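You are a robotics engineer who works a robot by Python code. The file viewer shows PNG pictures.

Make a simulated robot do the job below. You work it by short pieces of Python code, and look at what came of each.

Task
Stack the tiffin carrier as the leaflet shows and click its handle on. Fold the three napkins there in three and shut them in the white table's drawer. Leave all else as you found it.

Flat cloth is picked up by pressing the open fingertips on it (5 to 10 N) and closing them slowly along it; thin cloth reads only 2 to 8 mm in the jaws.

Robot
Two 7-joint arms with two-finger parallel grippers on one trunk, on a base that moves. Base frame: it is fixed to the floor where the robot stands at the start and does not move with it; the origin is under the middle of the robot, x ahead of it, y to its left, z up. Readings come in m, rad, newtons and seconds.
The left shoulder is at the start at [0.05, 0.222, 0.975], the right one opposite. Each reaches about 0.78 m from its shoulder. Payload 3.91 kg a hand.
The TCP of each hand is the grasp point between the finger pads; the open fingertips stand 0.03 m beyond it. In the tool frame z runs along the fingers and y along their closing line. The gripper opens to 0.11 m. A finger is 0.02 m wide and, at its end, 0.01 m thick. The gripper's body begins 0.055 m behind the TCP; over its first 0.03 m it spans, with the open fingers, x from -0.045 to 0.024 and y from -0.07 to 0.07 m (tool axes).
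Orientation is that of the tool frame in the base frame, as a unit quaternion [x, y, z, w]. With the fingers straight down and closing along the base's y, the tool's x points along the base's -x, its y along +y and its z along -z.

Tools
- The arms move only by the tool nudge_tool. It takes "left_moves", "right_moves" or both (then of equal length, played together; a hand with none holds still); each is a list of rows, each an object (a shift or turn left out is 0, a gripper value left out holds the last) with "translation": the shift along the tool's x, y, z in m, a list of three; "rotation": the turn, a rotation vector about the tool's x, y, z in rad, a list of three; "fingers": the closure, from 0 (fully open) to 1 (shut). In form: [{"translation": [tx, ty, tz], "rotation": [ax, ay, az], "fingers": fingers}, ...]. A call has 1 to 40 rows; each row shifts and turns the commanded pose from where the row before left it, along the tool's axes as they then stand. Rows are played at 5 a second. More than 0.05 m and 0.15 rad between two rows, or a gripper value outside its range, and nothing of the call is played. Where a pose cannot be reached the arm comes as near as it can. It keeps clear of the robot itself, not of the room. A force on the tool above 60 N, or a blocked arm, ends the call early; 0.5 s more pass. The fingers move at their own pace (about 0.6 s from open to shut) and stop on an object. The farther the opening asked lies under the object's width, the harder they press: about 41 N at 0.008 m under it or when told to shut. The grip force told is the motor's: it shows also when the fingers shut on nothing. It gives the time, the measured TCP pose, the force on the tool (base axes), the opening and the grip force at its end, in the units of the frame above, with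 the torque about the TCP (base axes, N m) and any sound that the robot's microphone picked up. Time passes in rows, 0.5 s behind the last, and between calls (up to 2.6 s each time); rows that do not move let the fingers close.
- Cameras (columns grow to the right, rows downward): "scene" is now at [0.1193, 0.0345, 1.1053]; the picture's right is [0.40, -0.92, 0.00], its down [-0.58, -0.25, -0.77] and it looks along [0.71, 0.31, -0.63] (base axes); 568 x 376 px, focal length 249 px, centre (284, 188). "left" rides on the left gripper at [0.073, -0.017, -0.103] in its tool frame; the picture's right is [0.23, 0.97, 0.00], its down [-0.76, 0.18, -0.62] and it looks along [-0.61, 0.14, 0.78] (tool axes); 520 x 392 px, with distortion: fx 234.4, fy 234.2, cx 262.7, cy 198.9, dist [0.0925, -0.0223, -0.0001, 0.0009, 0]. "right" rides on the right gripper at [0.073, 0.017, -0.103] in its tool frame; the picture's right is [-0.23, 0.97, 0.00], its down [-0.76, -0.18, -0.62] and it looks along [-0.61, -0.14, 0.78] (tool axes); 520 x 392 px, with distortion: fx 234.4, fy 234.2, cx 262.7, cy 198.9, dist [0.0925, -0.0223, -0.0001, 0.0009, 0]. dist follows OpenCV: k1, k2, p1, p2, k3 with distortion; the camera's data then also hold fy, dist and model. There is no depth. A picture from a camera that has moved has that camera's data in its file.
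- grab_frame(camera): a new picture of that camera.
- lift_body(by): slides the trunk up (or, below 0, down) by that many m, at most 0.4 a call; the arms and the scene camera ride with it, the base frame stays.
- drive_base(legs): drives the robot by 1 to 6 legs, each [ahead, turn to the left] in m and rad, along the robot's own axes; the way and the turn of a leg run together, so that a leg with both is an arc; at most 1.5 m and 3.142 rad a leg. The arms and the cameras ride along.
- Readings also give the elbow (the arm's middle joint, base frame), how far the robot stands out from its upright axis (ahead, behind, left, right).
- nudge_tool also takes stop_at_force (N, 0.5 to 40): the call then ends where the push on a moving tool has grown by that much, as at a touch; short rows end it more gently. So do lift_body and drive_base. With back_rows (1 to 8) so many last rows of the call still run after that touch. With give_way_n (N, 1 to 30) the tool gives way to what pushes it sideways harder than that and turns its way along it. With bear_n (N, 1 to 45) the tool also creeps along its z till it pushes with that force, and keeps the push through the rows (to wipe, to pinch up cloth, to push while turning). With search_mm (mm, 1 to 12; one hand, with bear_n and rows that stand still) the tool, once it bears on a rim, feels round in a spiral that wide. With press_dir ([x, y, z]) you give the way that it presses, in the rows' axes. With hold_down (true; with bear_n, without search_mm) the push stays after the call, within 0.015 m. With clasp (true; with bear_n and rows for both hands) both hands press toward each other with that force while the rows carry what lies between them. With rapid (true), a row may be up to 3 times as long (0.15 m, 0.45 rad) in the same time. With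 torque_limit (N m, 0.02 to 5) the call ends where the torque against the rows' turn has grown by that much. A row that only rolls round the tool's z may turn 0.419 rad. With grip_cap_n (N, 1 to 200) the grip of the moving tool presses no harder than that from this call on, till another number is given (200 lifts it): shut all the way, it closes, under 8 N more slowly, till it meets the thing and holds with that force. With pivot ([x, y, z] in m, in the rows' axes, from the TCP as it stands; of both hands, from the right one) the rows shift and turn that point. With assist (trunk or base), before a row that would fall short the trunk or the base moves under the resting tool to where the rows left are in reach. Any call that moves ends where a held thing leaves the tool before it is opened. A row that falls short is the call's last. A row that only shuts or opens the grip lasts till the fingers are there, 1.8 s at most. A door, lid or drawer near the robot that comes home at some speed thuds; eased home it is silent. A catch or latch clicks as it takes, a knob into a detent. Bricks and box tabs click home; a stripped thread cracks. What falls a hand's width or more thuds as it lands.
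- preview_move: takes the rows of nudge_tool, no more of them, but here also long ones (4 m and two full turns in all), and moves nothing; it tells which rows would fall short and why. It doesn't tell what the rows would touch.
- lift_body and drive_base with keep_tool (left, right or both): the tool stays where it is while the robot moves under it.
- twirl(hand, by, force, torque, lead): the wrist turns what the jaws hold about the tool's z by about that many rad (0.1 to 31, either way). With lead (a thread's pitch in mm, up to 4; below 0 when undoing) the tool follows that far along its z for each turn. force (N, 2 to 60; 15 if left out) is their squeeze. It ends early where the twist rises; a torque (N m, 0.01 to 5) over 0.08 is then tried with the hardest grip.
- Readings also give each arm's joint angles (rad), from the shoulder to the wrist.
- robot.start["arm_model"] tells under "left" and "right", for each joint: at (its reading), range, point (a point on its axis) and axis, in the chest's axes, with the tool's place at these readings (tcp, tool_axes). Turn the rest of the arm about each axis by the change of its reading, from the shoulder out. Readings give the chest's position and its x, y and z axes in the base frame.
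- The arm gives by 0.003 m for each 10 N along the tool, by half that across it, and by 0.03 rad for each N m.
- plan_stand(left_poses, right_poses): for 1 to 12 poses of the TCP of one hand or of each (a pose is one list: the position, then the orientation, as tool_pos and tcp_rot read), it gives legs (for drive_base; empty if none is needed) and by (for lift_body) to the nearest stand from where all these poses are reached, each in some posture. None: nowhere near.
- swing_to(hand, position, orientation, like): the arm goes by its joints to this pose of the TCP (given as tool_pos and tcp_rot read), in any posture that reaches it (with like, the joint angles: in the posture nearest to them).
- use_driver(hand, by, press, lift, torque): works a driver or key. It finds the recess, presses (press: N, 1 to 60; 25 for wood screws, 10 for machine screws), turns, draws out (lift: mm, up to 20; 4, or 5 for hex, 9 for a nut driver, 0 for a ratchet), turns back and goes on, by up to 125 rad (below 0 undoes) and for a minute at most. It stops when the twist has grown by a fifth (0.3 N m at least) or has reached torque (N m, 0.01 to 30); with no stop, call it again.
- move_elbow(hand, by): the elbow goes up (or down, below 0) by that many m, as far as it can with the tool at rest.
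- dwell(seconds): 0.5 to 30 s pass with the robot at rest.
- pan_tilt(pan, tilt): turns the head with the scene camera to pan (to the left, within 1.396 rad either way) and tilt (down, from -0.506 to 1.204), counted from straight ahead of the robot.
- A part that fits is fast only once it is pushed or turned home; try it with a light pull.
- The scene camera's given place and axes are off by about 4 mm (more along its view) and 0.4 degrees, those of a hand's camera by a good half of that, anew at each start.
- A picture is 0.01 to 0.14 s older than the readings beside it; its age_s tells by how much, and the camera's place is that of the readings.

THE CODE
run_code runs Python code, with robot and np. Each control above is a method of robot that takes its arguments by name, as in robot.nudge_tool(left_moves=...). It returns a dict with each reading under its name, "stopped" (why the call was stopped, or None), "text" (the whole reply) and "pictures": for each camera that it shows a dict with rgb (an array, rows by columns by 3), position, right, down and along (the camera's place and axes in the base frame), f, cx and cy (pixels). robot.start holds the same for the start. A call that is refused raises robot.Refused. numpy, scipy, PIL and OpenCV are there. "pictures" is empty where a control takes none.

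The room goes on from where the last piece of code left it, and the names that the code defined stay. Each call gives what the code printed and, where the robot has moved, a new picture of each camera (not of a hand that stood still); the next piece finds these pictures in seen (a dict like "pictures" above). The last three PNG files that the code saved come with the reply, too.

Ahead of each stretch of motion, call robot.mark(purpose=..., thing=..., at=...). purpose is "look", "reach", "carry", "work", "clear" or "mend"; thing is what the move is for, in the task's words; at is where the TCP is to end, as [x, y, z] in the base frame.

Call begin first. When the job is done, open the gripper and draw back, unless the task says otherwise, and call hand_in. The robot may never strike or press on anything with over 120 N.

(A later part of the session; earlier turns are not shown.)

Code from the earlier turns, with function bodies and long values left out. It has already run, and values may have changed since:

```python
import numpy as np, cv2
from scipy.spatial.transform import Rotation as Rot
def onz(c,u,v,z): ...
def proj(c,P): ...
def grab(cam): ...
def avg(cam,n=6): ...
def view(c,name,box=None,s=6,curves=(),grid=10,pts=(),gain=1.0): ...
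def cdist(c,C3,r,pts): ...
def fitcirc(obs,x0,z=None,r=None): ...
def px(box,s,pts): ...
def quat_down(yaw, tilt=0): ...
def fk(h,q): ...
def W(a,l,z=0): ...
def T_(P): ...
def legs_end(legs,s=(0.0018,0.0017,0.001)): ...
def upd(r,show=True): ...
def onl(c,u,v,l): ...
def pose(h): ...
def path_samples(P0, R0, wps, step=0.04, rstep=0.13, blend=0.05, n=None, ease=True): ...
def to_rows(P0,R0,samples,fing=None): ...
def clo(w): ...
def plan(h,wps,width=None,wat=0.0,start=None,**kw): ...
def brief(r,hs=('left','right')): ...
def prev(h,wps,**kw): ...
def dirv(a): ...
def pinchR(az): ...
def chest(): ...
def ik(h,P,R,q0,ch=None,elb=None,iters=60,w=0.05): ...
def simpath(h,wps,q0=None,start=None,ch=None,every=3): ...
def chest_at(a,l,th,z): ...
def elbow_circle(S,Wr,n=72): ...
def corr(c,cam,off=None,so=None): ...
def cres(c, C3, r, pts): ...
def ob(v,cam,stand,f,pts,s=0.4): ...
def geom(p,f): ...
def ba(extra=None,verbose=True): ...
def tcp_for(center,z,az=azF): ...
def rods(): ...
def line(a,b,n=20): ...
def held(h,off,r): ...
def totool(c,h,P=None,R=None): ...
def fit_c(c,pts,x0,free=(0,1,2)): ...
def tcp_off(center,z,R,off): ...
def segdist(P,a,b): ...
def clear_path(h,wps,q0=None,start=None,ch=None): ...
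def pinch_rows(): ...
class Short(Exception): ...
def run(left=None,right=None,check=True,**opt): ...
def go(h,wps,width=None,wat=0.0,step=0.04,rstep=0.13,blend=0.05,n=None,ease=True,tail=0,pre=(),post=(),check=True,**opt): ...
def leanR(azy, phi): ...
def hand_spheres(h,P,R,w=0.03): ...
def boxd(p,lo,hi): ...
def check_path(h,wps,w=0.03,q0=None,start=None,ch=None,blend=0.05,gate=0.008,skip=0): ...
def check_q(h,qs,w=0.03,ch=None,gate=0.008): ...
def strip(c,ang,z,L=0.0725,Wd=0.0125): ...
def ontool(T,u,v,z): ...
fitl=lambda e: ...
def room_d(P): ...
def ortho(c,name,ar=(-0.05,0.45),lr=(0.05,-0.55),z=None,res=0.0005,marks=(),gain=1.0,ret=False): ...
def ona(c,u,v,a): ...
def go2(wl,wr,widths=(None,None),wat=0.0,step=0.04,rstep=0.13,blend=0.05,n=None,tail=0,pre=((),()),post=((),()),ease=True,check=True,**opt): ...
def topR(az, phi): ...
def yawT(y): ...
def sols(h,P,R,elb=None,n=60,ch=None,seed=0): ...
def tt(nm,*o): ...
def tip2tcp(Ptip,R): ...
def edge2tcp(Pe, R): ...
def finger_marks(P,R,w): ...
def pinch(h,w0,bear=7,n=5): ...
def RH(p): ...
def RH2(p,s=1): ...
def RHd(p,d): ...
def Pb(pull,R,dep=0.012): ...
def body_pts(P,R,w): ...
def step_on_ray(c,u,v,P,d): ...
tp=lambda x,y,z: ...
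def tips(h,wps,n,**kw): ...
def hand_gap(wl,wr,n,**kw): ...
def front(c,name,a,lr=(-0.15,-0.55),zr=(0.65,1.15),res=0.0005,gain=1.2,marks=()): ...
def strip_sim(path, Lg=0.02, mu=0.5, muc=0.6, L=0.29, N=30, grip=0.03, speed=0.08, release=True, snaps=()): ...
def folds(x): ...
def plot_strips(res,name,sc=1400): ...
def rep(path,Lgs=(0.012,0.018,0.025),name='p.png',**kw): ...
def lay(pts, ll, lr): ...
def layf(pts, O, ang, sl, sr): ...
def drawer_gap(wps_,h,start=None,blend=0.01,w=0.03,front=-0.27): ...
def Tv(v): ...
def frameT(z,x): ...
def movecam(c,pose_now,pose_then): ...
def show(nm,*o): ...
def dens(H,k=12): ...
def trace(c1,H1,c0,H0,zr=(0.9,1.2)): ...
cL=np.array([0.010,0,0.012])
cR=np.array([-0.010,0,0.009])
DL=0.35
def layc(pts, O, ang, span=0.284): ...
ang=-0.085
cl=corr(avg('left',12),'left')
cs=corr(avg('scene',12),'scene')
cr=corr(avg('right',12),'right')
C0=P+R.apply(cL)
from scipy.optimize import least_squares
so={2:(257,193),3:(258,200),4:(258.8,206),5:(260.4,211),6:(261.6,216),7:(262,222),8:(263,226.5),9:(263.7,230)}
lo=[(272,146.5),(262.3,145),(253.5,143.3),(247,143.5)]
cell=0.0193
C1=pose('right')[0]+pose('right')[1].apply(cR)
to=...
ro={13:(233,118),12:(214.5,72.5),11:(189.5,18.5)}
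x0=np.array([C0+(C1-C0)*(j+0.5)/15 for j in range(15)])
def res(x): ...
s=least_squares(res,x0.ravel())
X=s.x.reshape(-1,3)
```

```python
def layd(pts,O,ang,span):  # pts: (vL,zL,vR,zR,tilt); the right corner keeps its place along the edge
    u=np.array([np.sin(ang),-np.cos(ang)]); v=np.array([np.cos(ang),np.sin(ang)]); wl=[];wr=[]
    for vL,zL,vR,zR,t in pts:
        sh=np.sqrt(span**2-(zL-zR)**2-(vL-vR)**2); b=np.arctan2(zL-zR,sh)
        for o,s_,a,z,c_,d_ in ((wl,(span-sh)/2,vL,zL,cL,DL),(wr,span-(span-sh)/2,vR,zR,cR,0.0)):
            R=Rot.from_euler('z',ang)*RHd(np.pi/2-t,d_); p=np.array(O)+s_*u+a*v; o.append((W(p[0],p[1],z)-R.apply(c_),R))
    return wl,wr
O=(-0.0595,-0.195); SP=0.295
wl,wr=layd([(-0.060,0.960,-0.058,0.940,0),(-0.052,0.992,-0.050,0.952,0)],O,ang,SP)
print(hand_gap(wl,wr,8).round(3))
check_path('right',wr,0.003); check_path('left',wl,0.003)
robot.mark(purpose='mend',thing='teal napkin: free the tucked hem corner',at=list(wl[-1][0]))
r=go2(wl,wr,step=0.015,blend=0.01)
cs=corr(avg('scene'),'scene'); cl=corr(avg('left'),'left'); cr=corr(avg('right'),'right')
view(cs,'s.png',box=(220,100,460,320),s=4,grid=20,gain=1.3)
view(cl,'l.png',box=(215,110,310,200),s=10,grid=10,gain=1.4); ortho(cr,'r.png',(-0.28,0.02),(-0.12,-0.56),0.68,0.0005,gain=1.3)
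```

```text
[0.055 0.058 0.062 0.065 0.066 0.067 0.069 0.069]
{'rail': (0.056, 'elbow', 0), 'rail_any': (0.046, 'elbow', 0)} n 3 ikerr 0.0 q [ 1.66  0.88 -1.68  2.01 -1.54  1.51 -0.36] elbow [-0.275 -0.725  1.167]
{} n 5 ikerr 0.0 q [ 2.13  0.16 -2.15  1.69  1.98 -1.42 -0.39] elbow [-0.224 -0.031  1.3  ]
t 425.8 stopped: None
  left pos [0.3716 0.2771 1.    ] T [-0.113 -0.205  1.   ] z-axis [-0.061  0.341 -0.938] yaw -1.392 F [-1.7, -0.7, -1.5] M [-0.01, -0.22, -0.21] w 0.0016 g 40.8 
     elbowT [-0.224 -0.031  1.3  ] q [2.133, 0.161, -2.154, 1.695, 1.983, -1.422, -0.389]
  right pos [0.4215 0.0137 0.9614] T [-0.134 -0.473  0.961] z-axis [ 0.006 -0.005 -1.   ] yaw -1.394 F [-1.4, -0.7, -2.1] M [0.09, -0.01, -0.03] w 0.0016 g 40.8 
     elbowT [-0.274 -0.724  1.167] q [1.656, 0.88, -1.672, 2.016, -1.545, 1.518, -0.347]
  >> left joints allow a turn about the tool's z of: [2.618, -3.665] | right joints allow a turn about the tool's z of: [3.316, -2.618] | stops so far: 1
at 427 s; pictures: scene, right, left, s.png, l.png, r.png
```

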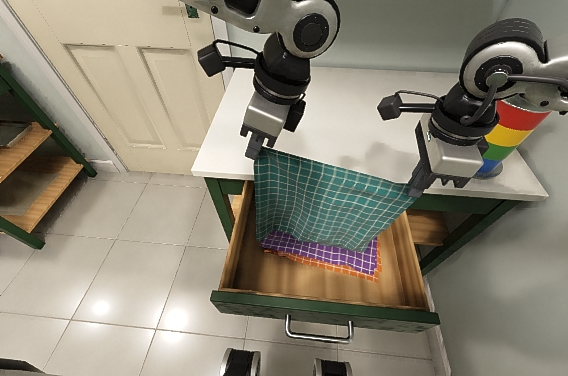

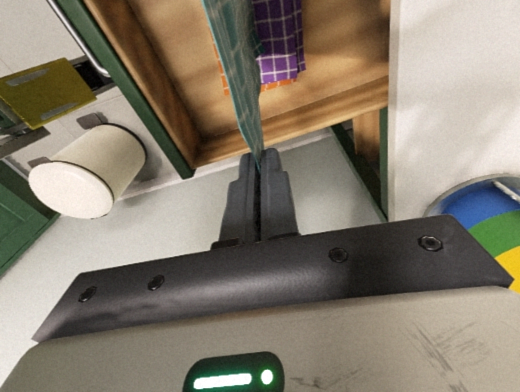

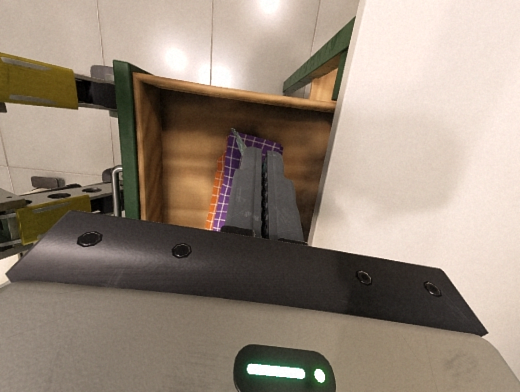

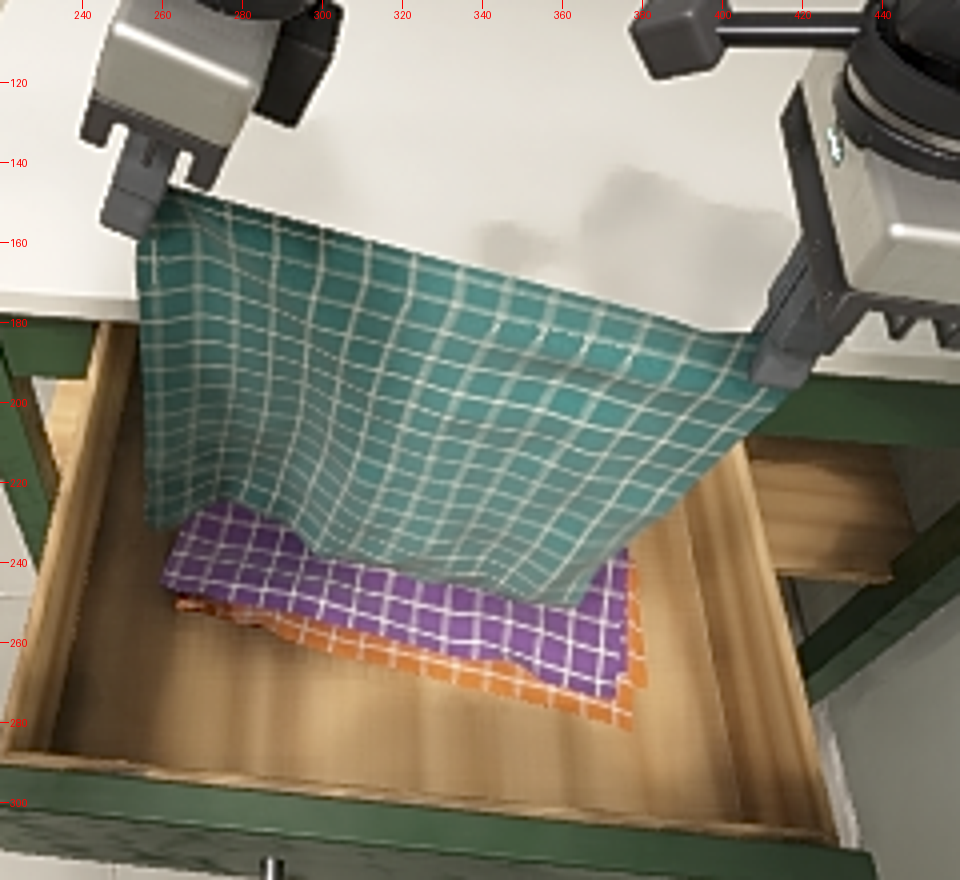

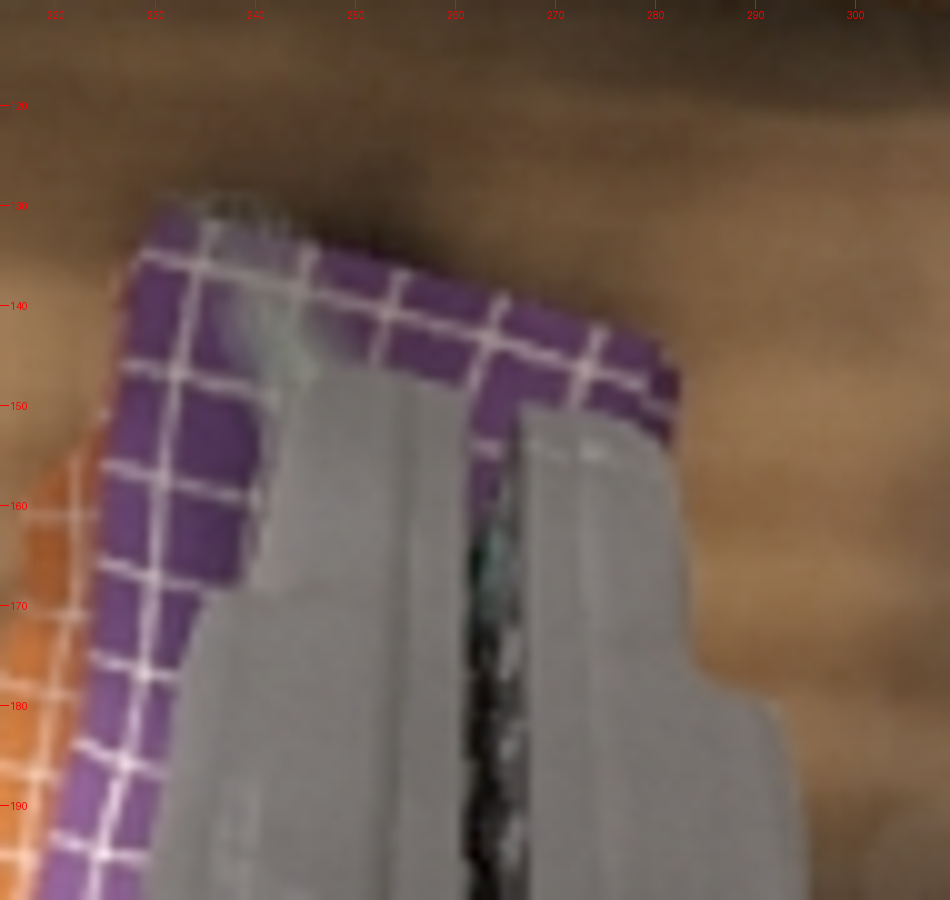

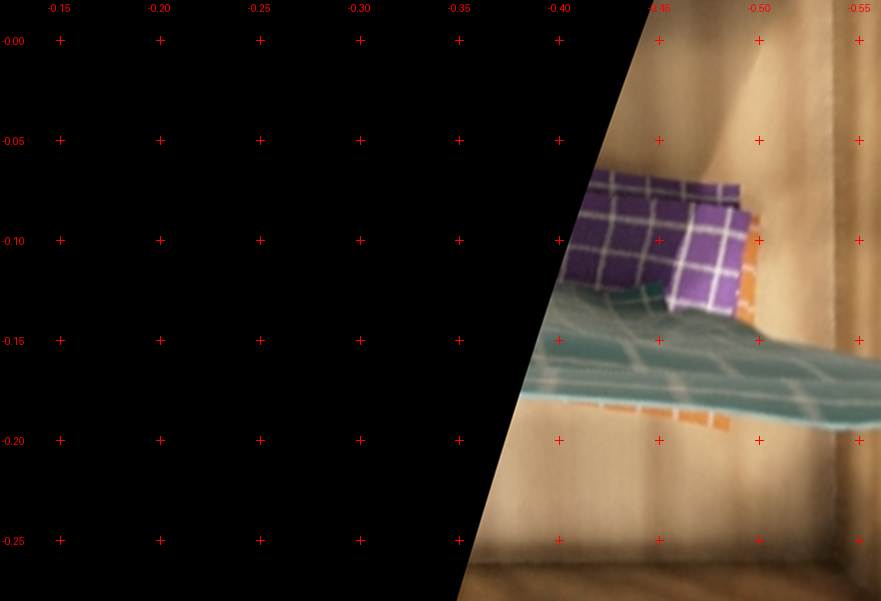

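```python
O=(-0.0595,-0.198); SP=0.294
wl,wr=layd([(-0.040,0.997,-0.040,0.995,0),(0.022,0.996,0.022,1.008,0)],O,ang,SP)
print(hand_gap(wl,wr,8).round(3))
check_path('right',wr,0.003); check_path('left',wl,0.003)
robot.mark(purpose='mend',thing='teal napkin: hang it straight behind the pile again',at=list(wl[-1][0]))
r=go2(wl,wr,step=0.018,blend=0.02)
cs=corr(avg('scene',3),'scene'); cl=corr(avg('left',3),'left'); cr=corr(avg('right',3),'right')
view(cs,'s.png',box=(220,100,460,320),s=4,grid=20,gain=1.3)
view(cl,'l.png',box=(195,100,310,200),s=8,grid=10,gain=1.4); ortho(cr,'r.png',(-0.28,0.02),(-0.12,-0.56),0.71,0.0005,gain=1.3)
```

```text
[0.066 0.063 0.058 0.055 0.053 0.052 0.051 0.051]
{'rail': (0.061, 'elbow', 0), 'rail_any': (0.051, 'elbow', 0)} n 7 ikerr 0.0 q [ 1.74  0.76 -1.62  1.67 -1.45  1.63 -0.57] elbow [-0.253 -0.698  1.188]
{} n 5 ikerr 0.0 q [ 2.03  0.07 -2.17  1.32  1.98 -1.49 -0.62] elbow [-0.208 -0.059  1.273]
t 428.4 stopped: None
  left pos [0.4457 0.2884 1.0036] T [-0.039 -0.214  1.004] z-axis [-0.061  0.341 -0.938] yaw -1.392 F [-1.7, -0.6, -0.9] M [-0.06, -0.14, -0.15] w 0.0016 g 41.1 
     elbowT [-0.208 -0.06   1.273] q [2.025, 0.066, -2.164, 1.318, 1.974, -1.494, -0.618]
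  right pos [0.4949 0.023  1.0165] T [-0.061 -0.483  1.016] z-axis [-0.004  0.001 -1.   ] yaw -1.387 F [-1.0, -0.2, -1.2] M [0.02, -0.04, -0.17] w 0.0016 g 41.3 
     elbowT [-0.253 -0.698  1.187] q [1.723, 0.759, -1.604, 1.665, -1.449, 1.632, -0.583]
  >> left joints allow a turn about the tool's z of: [2.443, -3.665] | right joints allow a turn about the tool's z of: [3.84, -2.443] | stops so far: 1
at 429 s; pictures: scene, right, left, s.png, l.png, r.png
```

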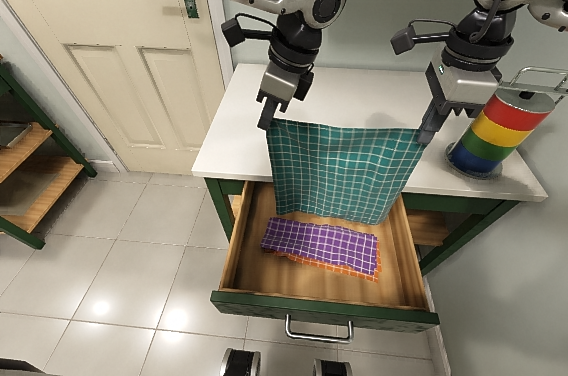

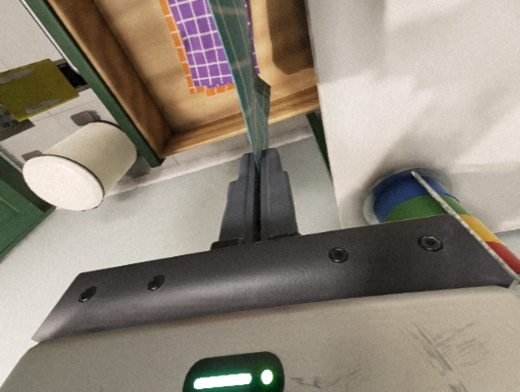

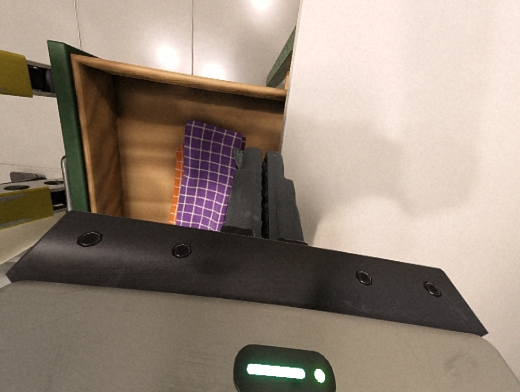

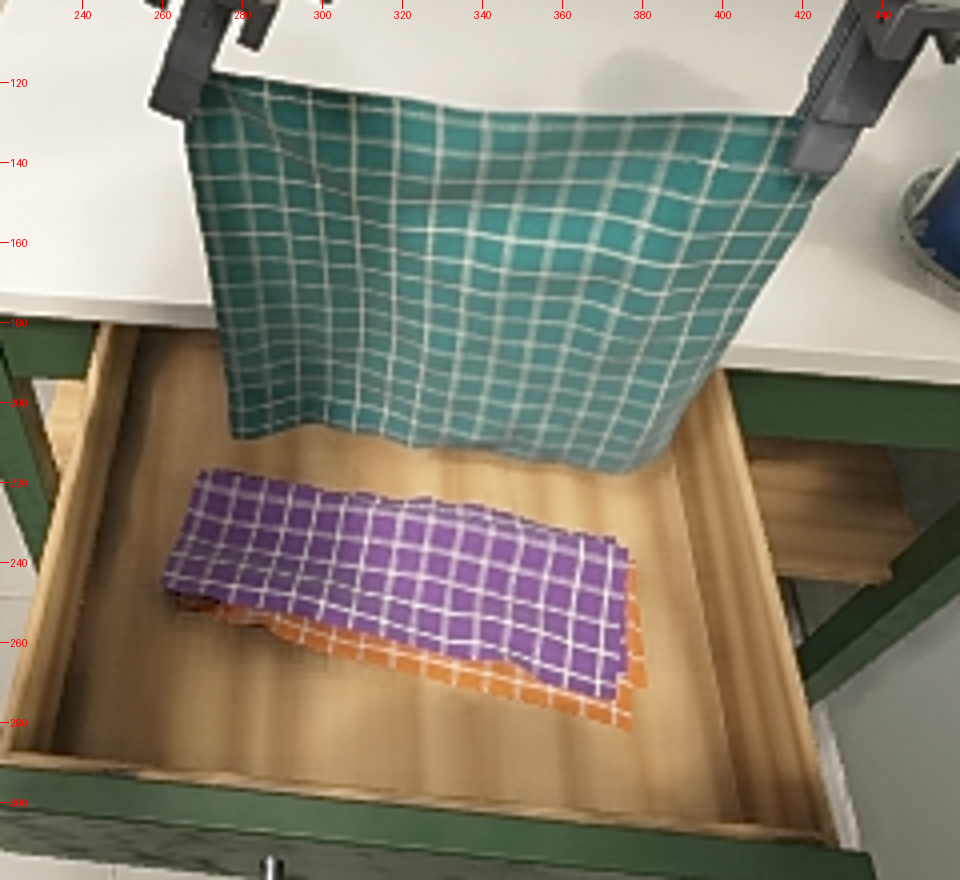

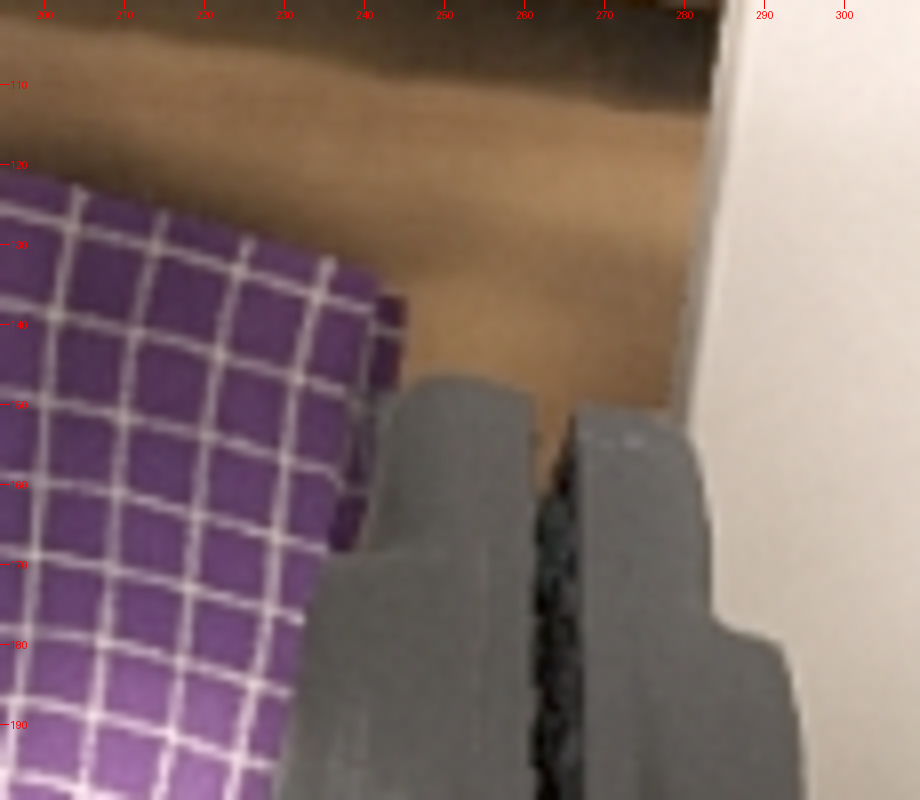

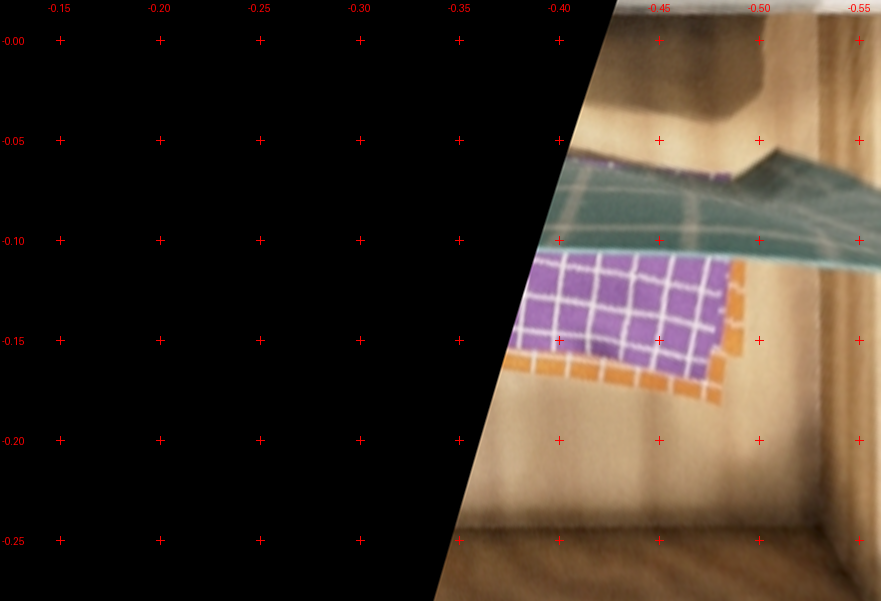

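```python
O=(-0.0595,-0.194); SP=0.294
wl,wr=layd([(0.042,0.985,0.042,0.993,0),(0.042,0.960,0.040,0.962,0),(-0.020,0.958,-0.020,0.957,0),(-0.052,0.948,-0.052,0.945,0),(-0.064,0.930,-0.064,0.925,0)],O,ang,SP)
print(hand_gap(wl,wr,8).round(3))
check_path('right',wr,0.003); check_path('left',wl,0.003)
robot.mark(purpose='work',thing='teal napkin: lay its first third on the pile',at=list(wl[-1][0]))
r=go2(wl,wr,step=0.011,blend=0.012)
cs=corr(avg('scene',6),'scene'); cl=corr(avg('left',6),'left'); cr=corr(avg('right',6),'right')
view(cs,'s.png',box=(235,160,440,290),s=5,grid=20,gain=1.3)
view(cl,'l.png',box=(215,110,320,200),s=9,grid=10,gain=1.4); ortho(cr,'r.png',(-0.28,0.02),(-0.12,-0.56),0.678,0.0005,gain=1.3)
```

```text
[0.051 0.052 0.055 0.056 0.056 0.057 0.057 0.058]
{'rail': (0.057, 'elbow', 9), 'rail_any': (0.047, 'elbow', 9)} n 10 ikerr 0.0 q [ 1.59  0.9  -1.7   2.06 -1.61  1.47 -0.32] elbow [-0.278 -0.728  1.154]
{} n 10 ikerr 0.0 q [ 2.03  0.14 -2.23  1.75  1.88 -1.3  -0.29] elbow [-0.209 -0.038  1.273]
t 432.8 stopped: None
  left pos [0.3596 0.2768 0.9375] T [-0.125 -0.203  0.938] z-axis [-0.062  0.333 -0.941] yaw -1.385 F [0.8, -0.7, 0.5] M [0.03, 0.2, -0.02] w 0.0016 g 41.1 
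     elbowT [-0.209 -0.037  1.272] q [2.032, 0.14, -2.224, 1.749, 1.885, -1.3, -0.284]
  right pos [0.4074 0.0114 0.9341] T [-0.148 -0.471  0.934] z-axis [ 0.001  0.004 -1.   ] yaw -1.394 F [-0.2, -1.3, -0.9] M [0.34, 0.03, -0.03] w 0.0016 g 41.2 
     elbowT [-0.278 -0.728  1.156] q [1.609, 0.899, -1.712, 2.068, -1.604, 1.457, -0.311]
  >> left joints allow a turn about the tool's z of: [2.618, -3.491] | right joints allow a turn about the tool's z of: [3.316, -2.618] | stops so far: 1
at 433 s; pictures: scene, right, left, s.png, l.png, r.png
```

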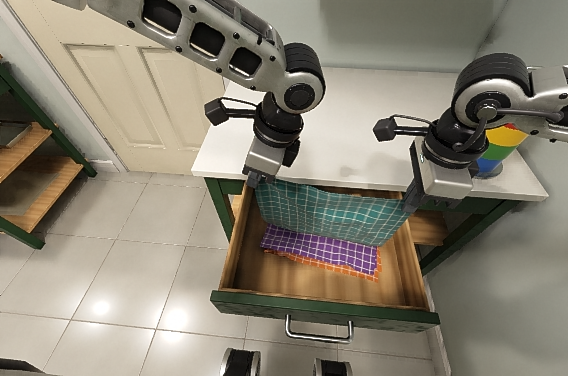

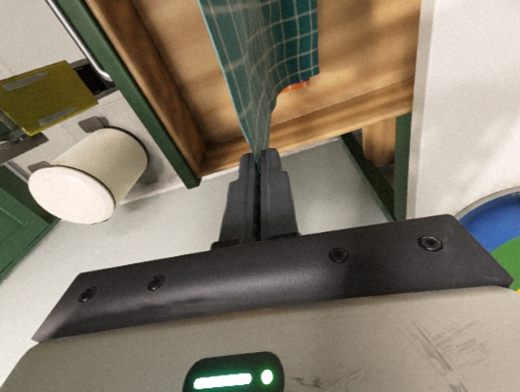

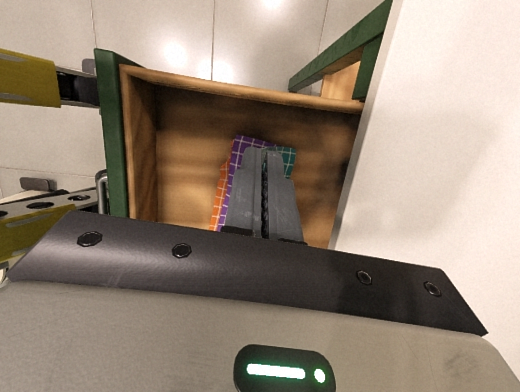

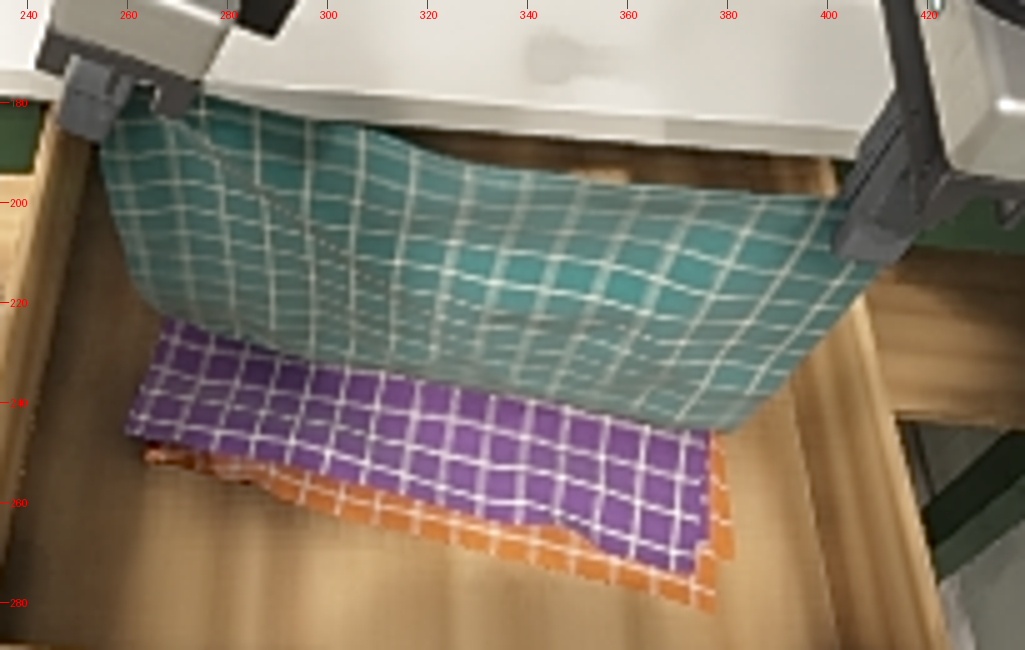

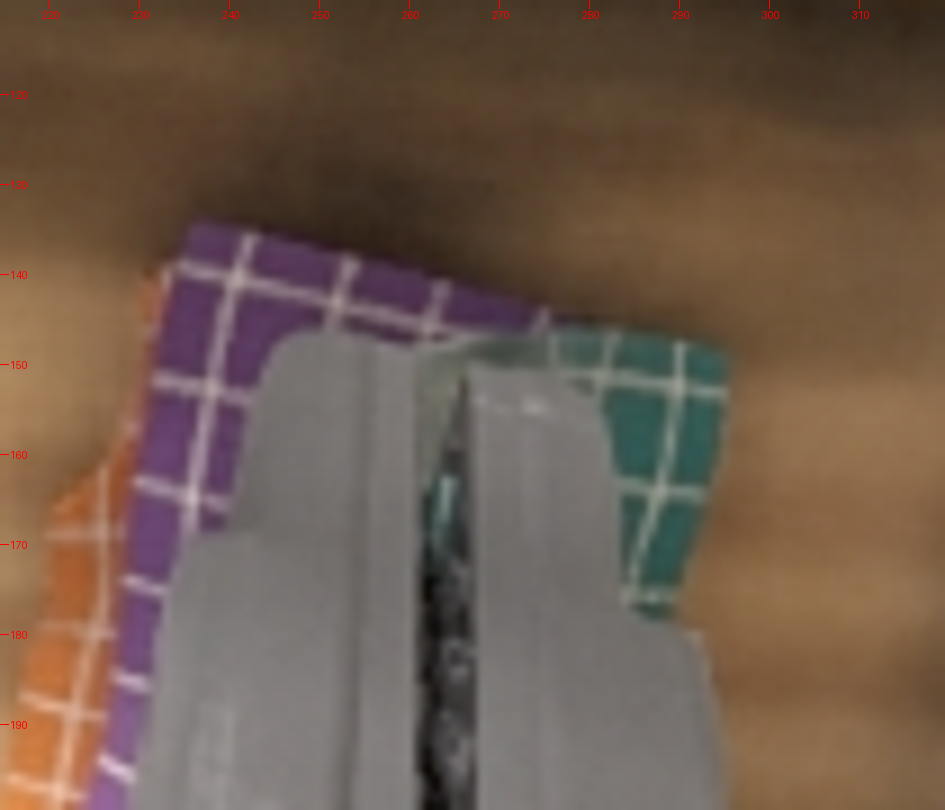

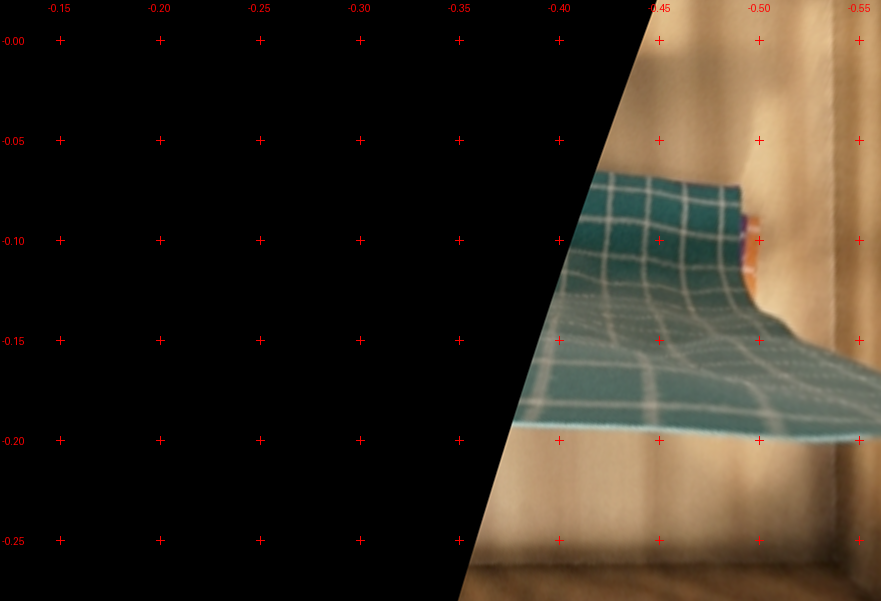

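```python
print(T_(onz(cl,295.5,148.5,0.688)).round(3))
O=(-0.054,-0.198); ang=-0.072; SP=0.293
def lvl(pts,dl=0.007,dr=-0.002): return [(v,z+dl,v,z+dr,t) for v,z,t in pts]
wl,wr=layd(lvl([(-0.098,0.876,0),(-0.04,0.844,0),(0.003,0.779,0)]),O,ang,SP)
print(hand_gap(wl,wr,8).round(3))
check_path('right',wr,0.003,gate=None); check_path('left',wl,0.003,gate=None)
print(drawer_gap(wl,'left',w=0.003),drawer_gap(wr,'right',w=0.003))
print([T_(w[0]).round(3) for w in wl],[T_(w[0]).round(3) for w in wr])
```

```text
[-0.053 -0.205  0.688]
[0.058 0.058 0.058 0.058 0.059 0.059 0.059 0.059]
{'rail': (0.055, 'elbow', 2), 'rail_any': (0.046, 'elbow', 1)} n 12 ikerr 0.0 q [ 1.34  0.69 -1.82  1.56 -1.76  1.17 -0.57] elbow [-0.244 -0.681  1.091]
{} n 11 ikerr 0.0 q [ 1.62 -0.04 -2.36  1.19  1.77 -1.18 -0.47] elbow [-0.183 -0.088  1.151]
(0.0395, 'top', 40, 41) (0.0565, 'top', 41, 42)
[array([-0.153, -0.204,  0.891]), array([-0.095, -0.209,  0.859]), array([-0.052, -0.212,  0.794])] [array([-0.172, -0.473,  0.883]), array([-0.114, -0.477,  0.851]), array([-0.071, -0.48 ,  0.786])]
at 433 s; pictures: none, as the robot has not moved
```

```python
robot.mark(purpose='work',thing='teal napkin: first fold',at=list(wl[-1][0]))
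r=go2(wl,wr,step=0.016,blend=0.012)
cs=corr(avg('scene',6),'scene'); cl=corr(avg('left',6),'left'); cr=corr(avg('right',6),'right')
view(cs,'s.png',box=(235,160,440,290),s=5,grid=20,gain=1.3)
ortho(cl,'l.png',(-0.22,0.02),(-0.14,-0.40),0.695,0.0004,gain=1.4); ortho(cr,'r.png',(-0.24,0.0),(-0.36,-0.56),0.683,0.0004,gain=1.3)
```

```text
t 436.5 stopped: None
  left pos [0.4325 0.2876 0.7942] T [-0.052 -0.211  0.794] z-axis [-0.064  0.334 -0.94 ] yaw -1.378 F [-1.8, -0.7, 2.2] M [0.01, -0.37, -0.17] w 0.0016 g 41.2 
     elbowT [-0.183 -0.071  1.131] q [1.541, 0.028, -2.208, 1.192, 1.62, -1.276, -0.461]
  right pos [0.4842 0.0217 0.7853] T [-0.071 -0.481  0.785] z-axis [-0.001 -0.004 -1.   ] yaw -1.377 F [-0.3, -0.8, 0.4] M [0.14, 0.2, -0.05] w 0.0016 g 40.6 
     elbowT [-0.245 -0.681  1.09 ] q [1.332, 0.686, -1.819, 1.552, -1.765, 1.178, -0.567]
  >> left joints allow a turn about the tool's z of: [2.443, -3.491] | right joints allow a turn about the tool's z of: [3.665, -2.443] | stops so far: 1
at 437 s; pictures: scene, right, left, s.png, l.png, r.png
```

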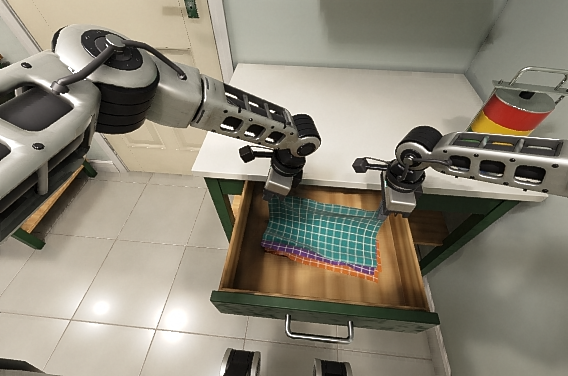

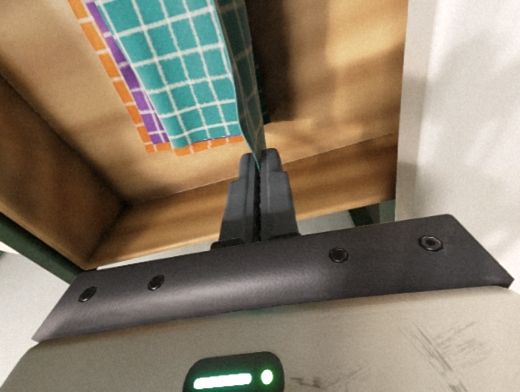

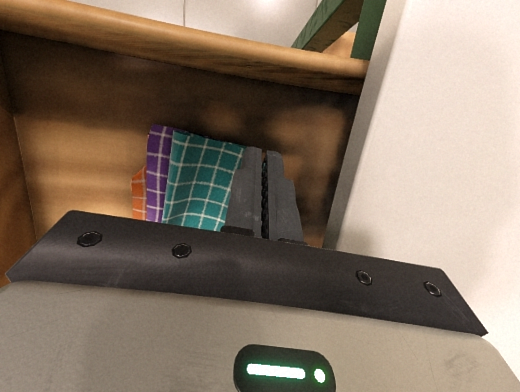

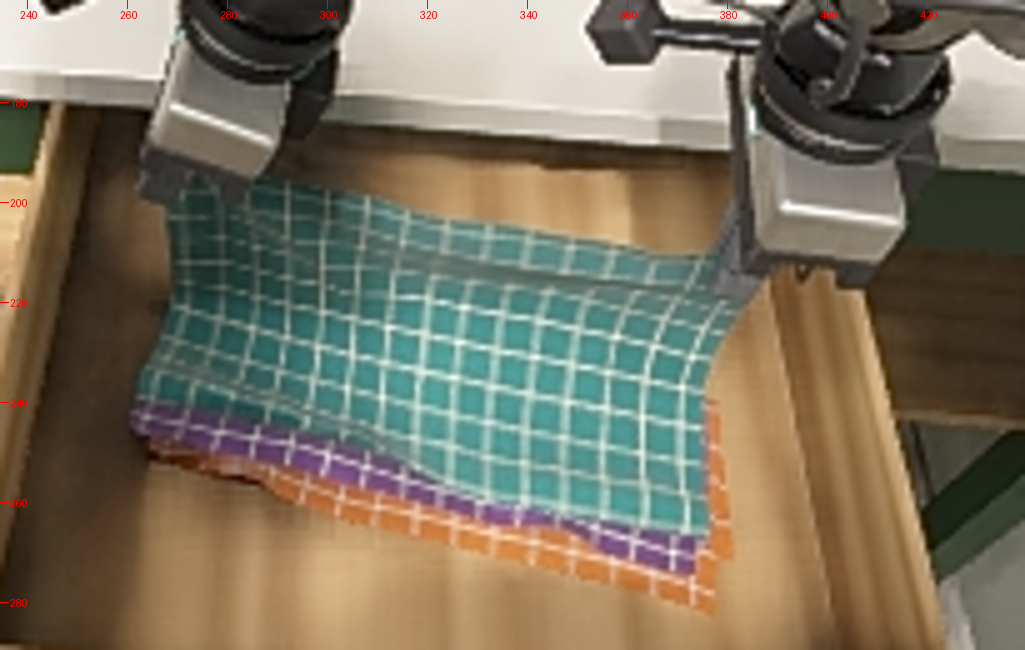

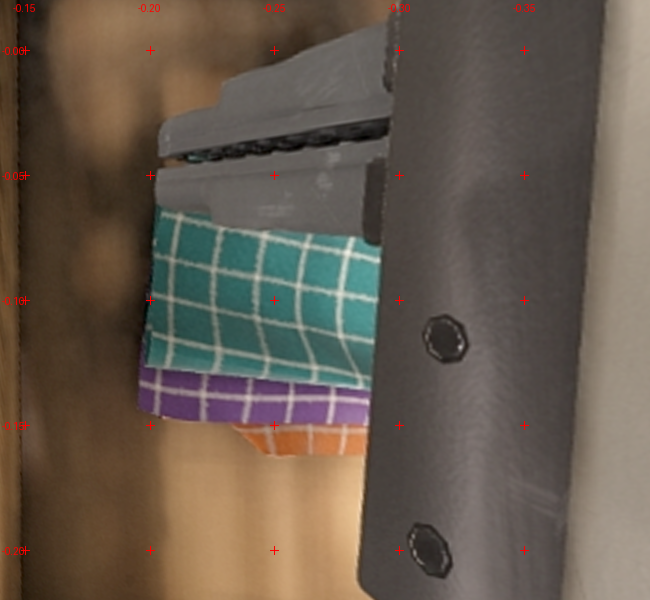

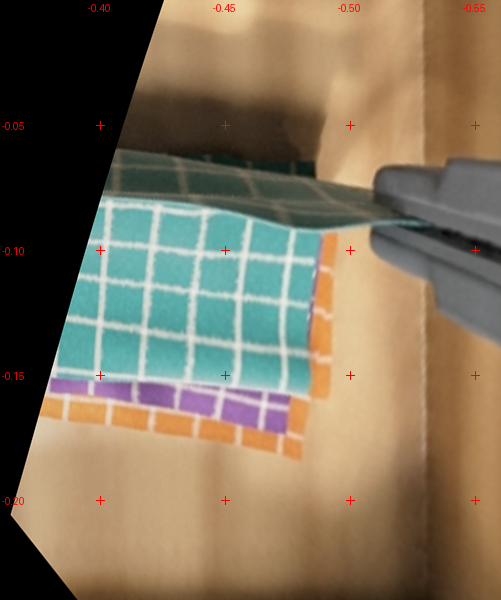

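```python
view(cs,'s.png',box=(252,185,312,255),s=13,grid=5,gain=1.5)
view(cs,'s2.png',box=(340,200,400,280),s=11,grid=5,gain=1.3)
view(cl,'l.png',box=(130,110,290,240),s=6,grid=10,gain=1.4)
```

```text
at 437 s; pictures: s.png, s2.png, l.png
```

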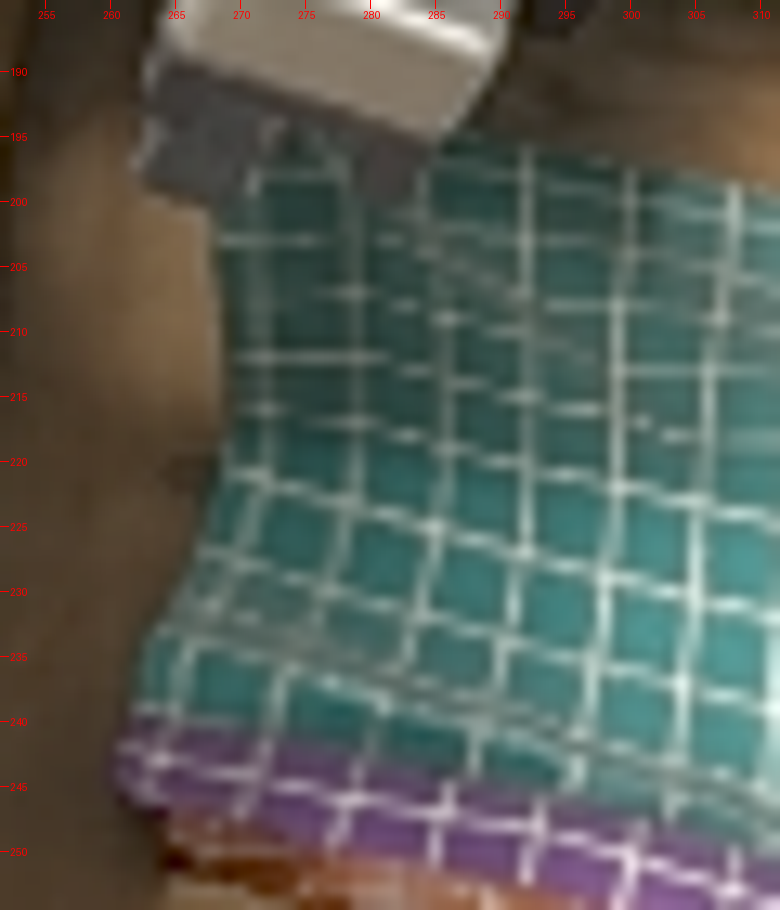

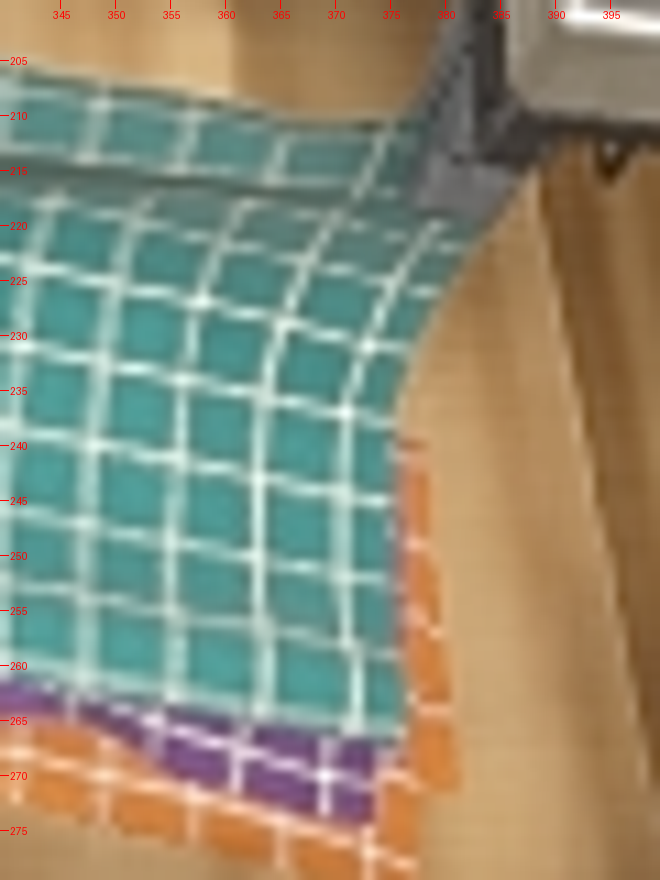

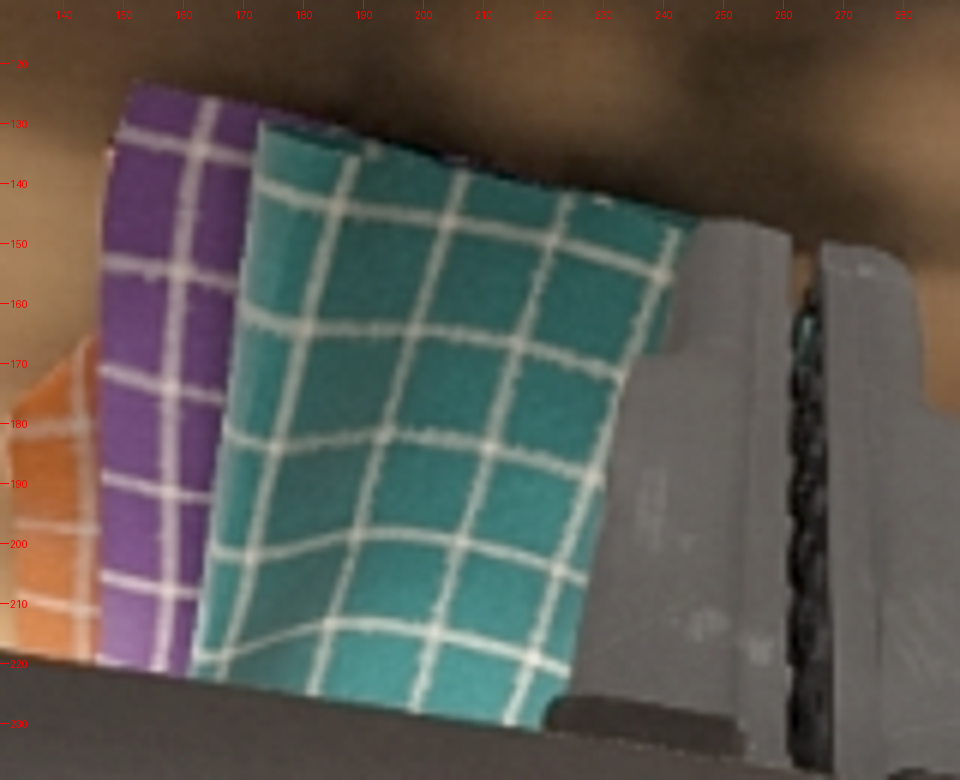

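```python
SP=0.292
wl,wr=layd([(0.004,0.776,0.003,0.770,0.0),(-0.040,0.764,-0.042,0.754,0.2),(-0.082,0.736,-0.087,0.722,0.42)],O,ang,SP)
print(hand_gap(wl,wr,8).round(3))
check_path('right',wr,0.003,gate=None); check_path('left',wl,0.003,gate=None)
gl,gr=drawer_gap(wl,'left',w=0.02),drawer_gap(wr,'right',w=0.02); print(gl,gr)
assert min(gl[0],gr[0])>0.008
robot.mark(purpose='work',thing='teal napkin: second fold',at=list(wl[-1][0]))
r=go2(wl,wr,step=0.014,rstep=0.07,blend=0.012)
cs=corr(avg('scene',6),'scene'); cl=corr(avg('left',6),'left'); cr=corr(avg('right',6),'right')
view(cs,'s.png',box=(235,160,440,290),s=5,grid=20,gain=1.3)
ortho(cl,'l.png',(-0.22,0.02),(-0.14,-0.40),0.705,0.0004,gain=1.4); ortho(cr,'r.png',(-0.24,0.0),(-0.36,-0.56),0.69,0.0004,gain=1.3)
```

```text
[0.057 0.057 0.057 0.057 0.058 0.058 0.058 0.058]
{'rail': (0.095, 'elbow', 3), 'rail_any': (0.085, 'elbow', 3)} n 7 ikerr 0.0 q [ 1.11  0.82 -1.98  2.02 -2.73  1.11  0.16] elbow [-0.289 -0.712  1.048]
{} n 7 ikerr 0.0 q [ 1.54 -0.02 -2.45  1.72  1.02 -1.18  0.49] elbow [-0.184 -0.082  1.127]
(0.0293, 'top', 1, 23) (0.0205, 'fw', 23, 24)
t 439.2 stopped: None
  left pos [0.3454 0.2697 0.7439] T [-0.14  -0.206  0.744] z-axis [ 0.307  0.409 -0.859] yaw -1.379 F [-0.5, -0.7, 1.7] M [-0.1, -0.11, -0.02] w 0.0016 g 40.6 
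     elbowT [-0.194 -0.033  1.077] q [1.356, 0.152, -2.21, 1.719, 0.846, -1.393, 0.323]
  right pos [0.3915 0.006  0.7308] T [-0.165 -0.472  0.731] z-axis [ 0.396  0.08  -0.915] yaw -1.379 F [-0.6, -0.8, -0.7] M [0.14, 0.08, 0.07] w 0.0016 g 40.9 
     elbowT [-0.292 -0.713  1.046] q [1.089, 0.826, -1.96, 2.019, -2.721, 1.117, 0.143]
  >> left joints allow a turn about the tool's z of: [3.491, -3.84] | right joints allow a turn about the tool's z of: [3.316, -3.665] | stops so far: 1
at 439 s; pictures: scene, right, left, s.png, l.png, r.png
```

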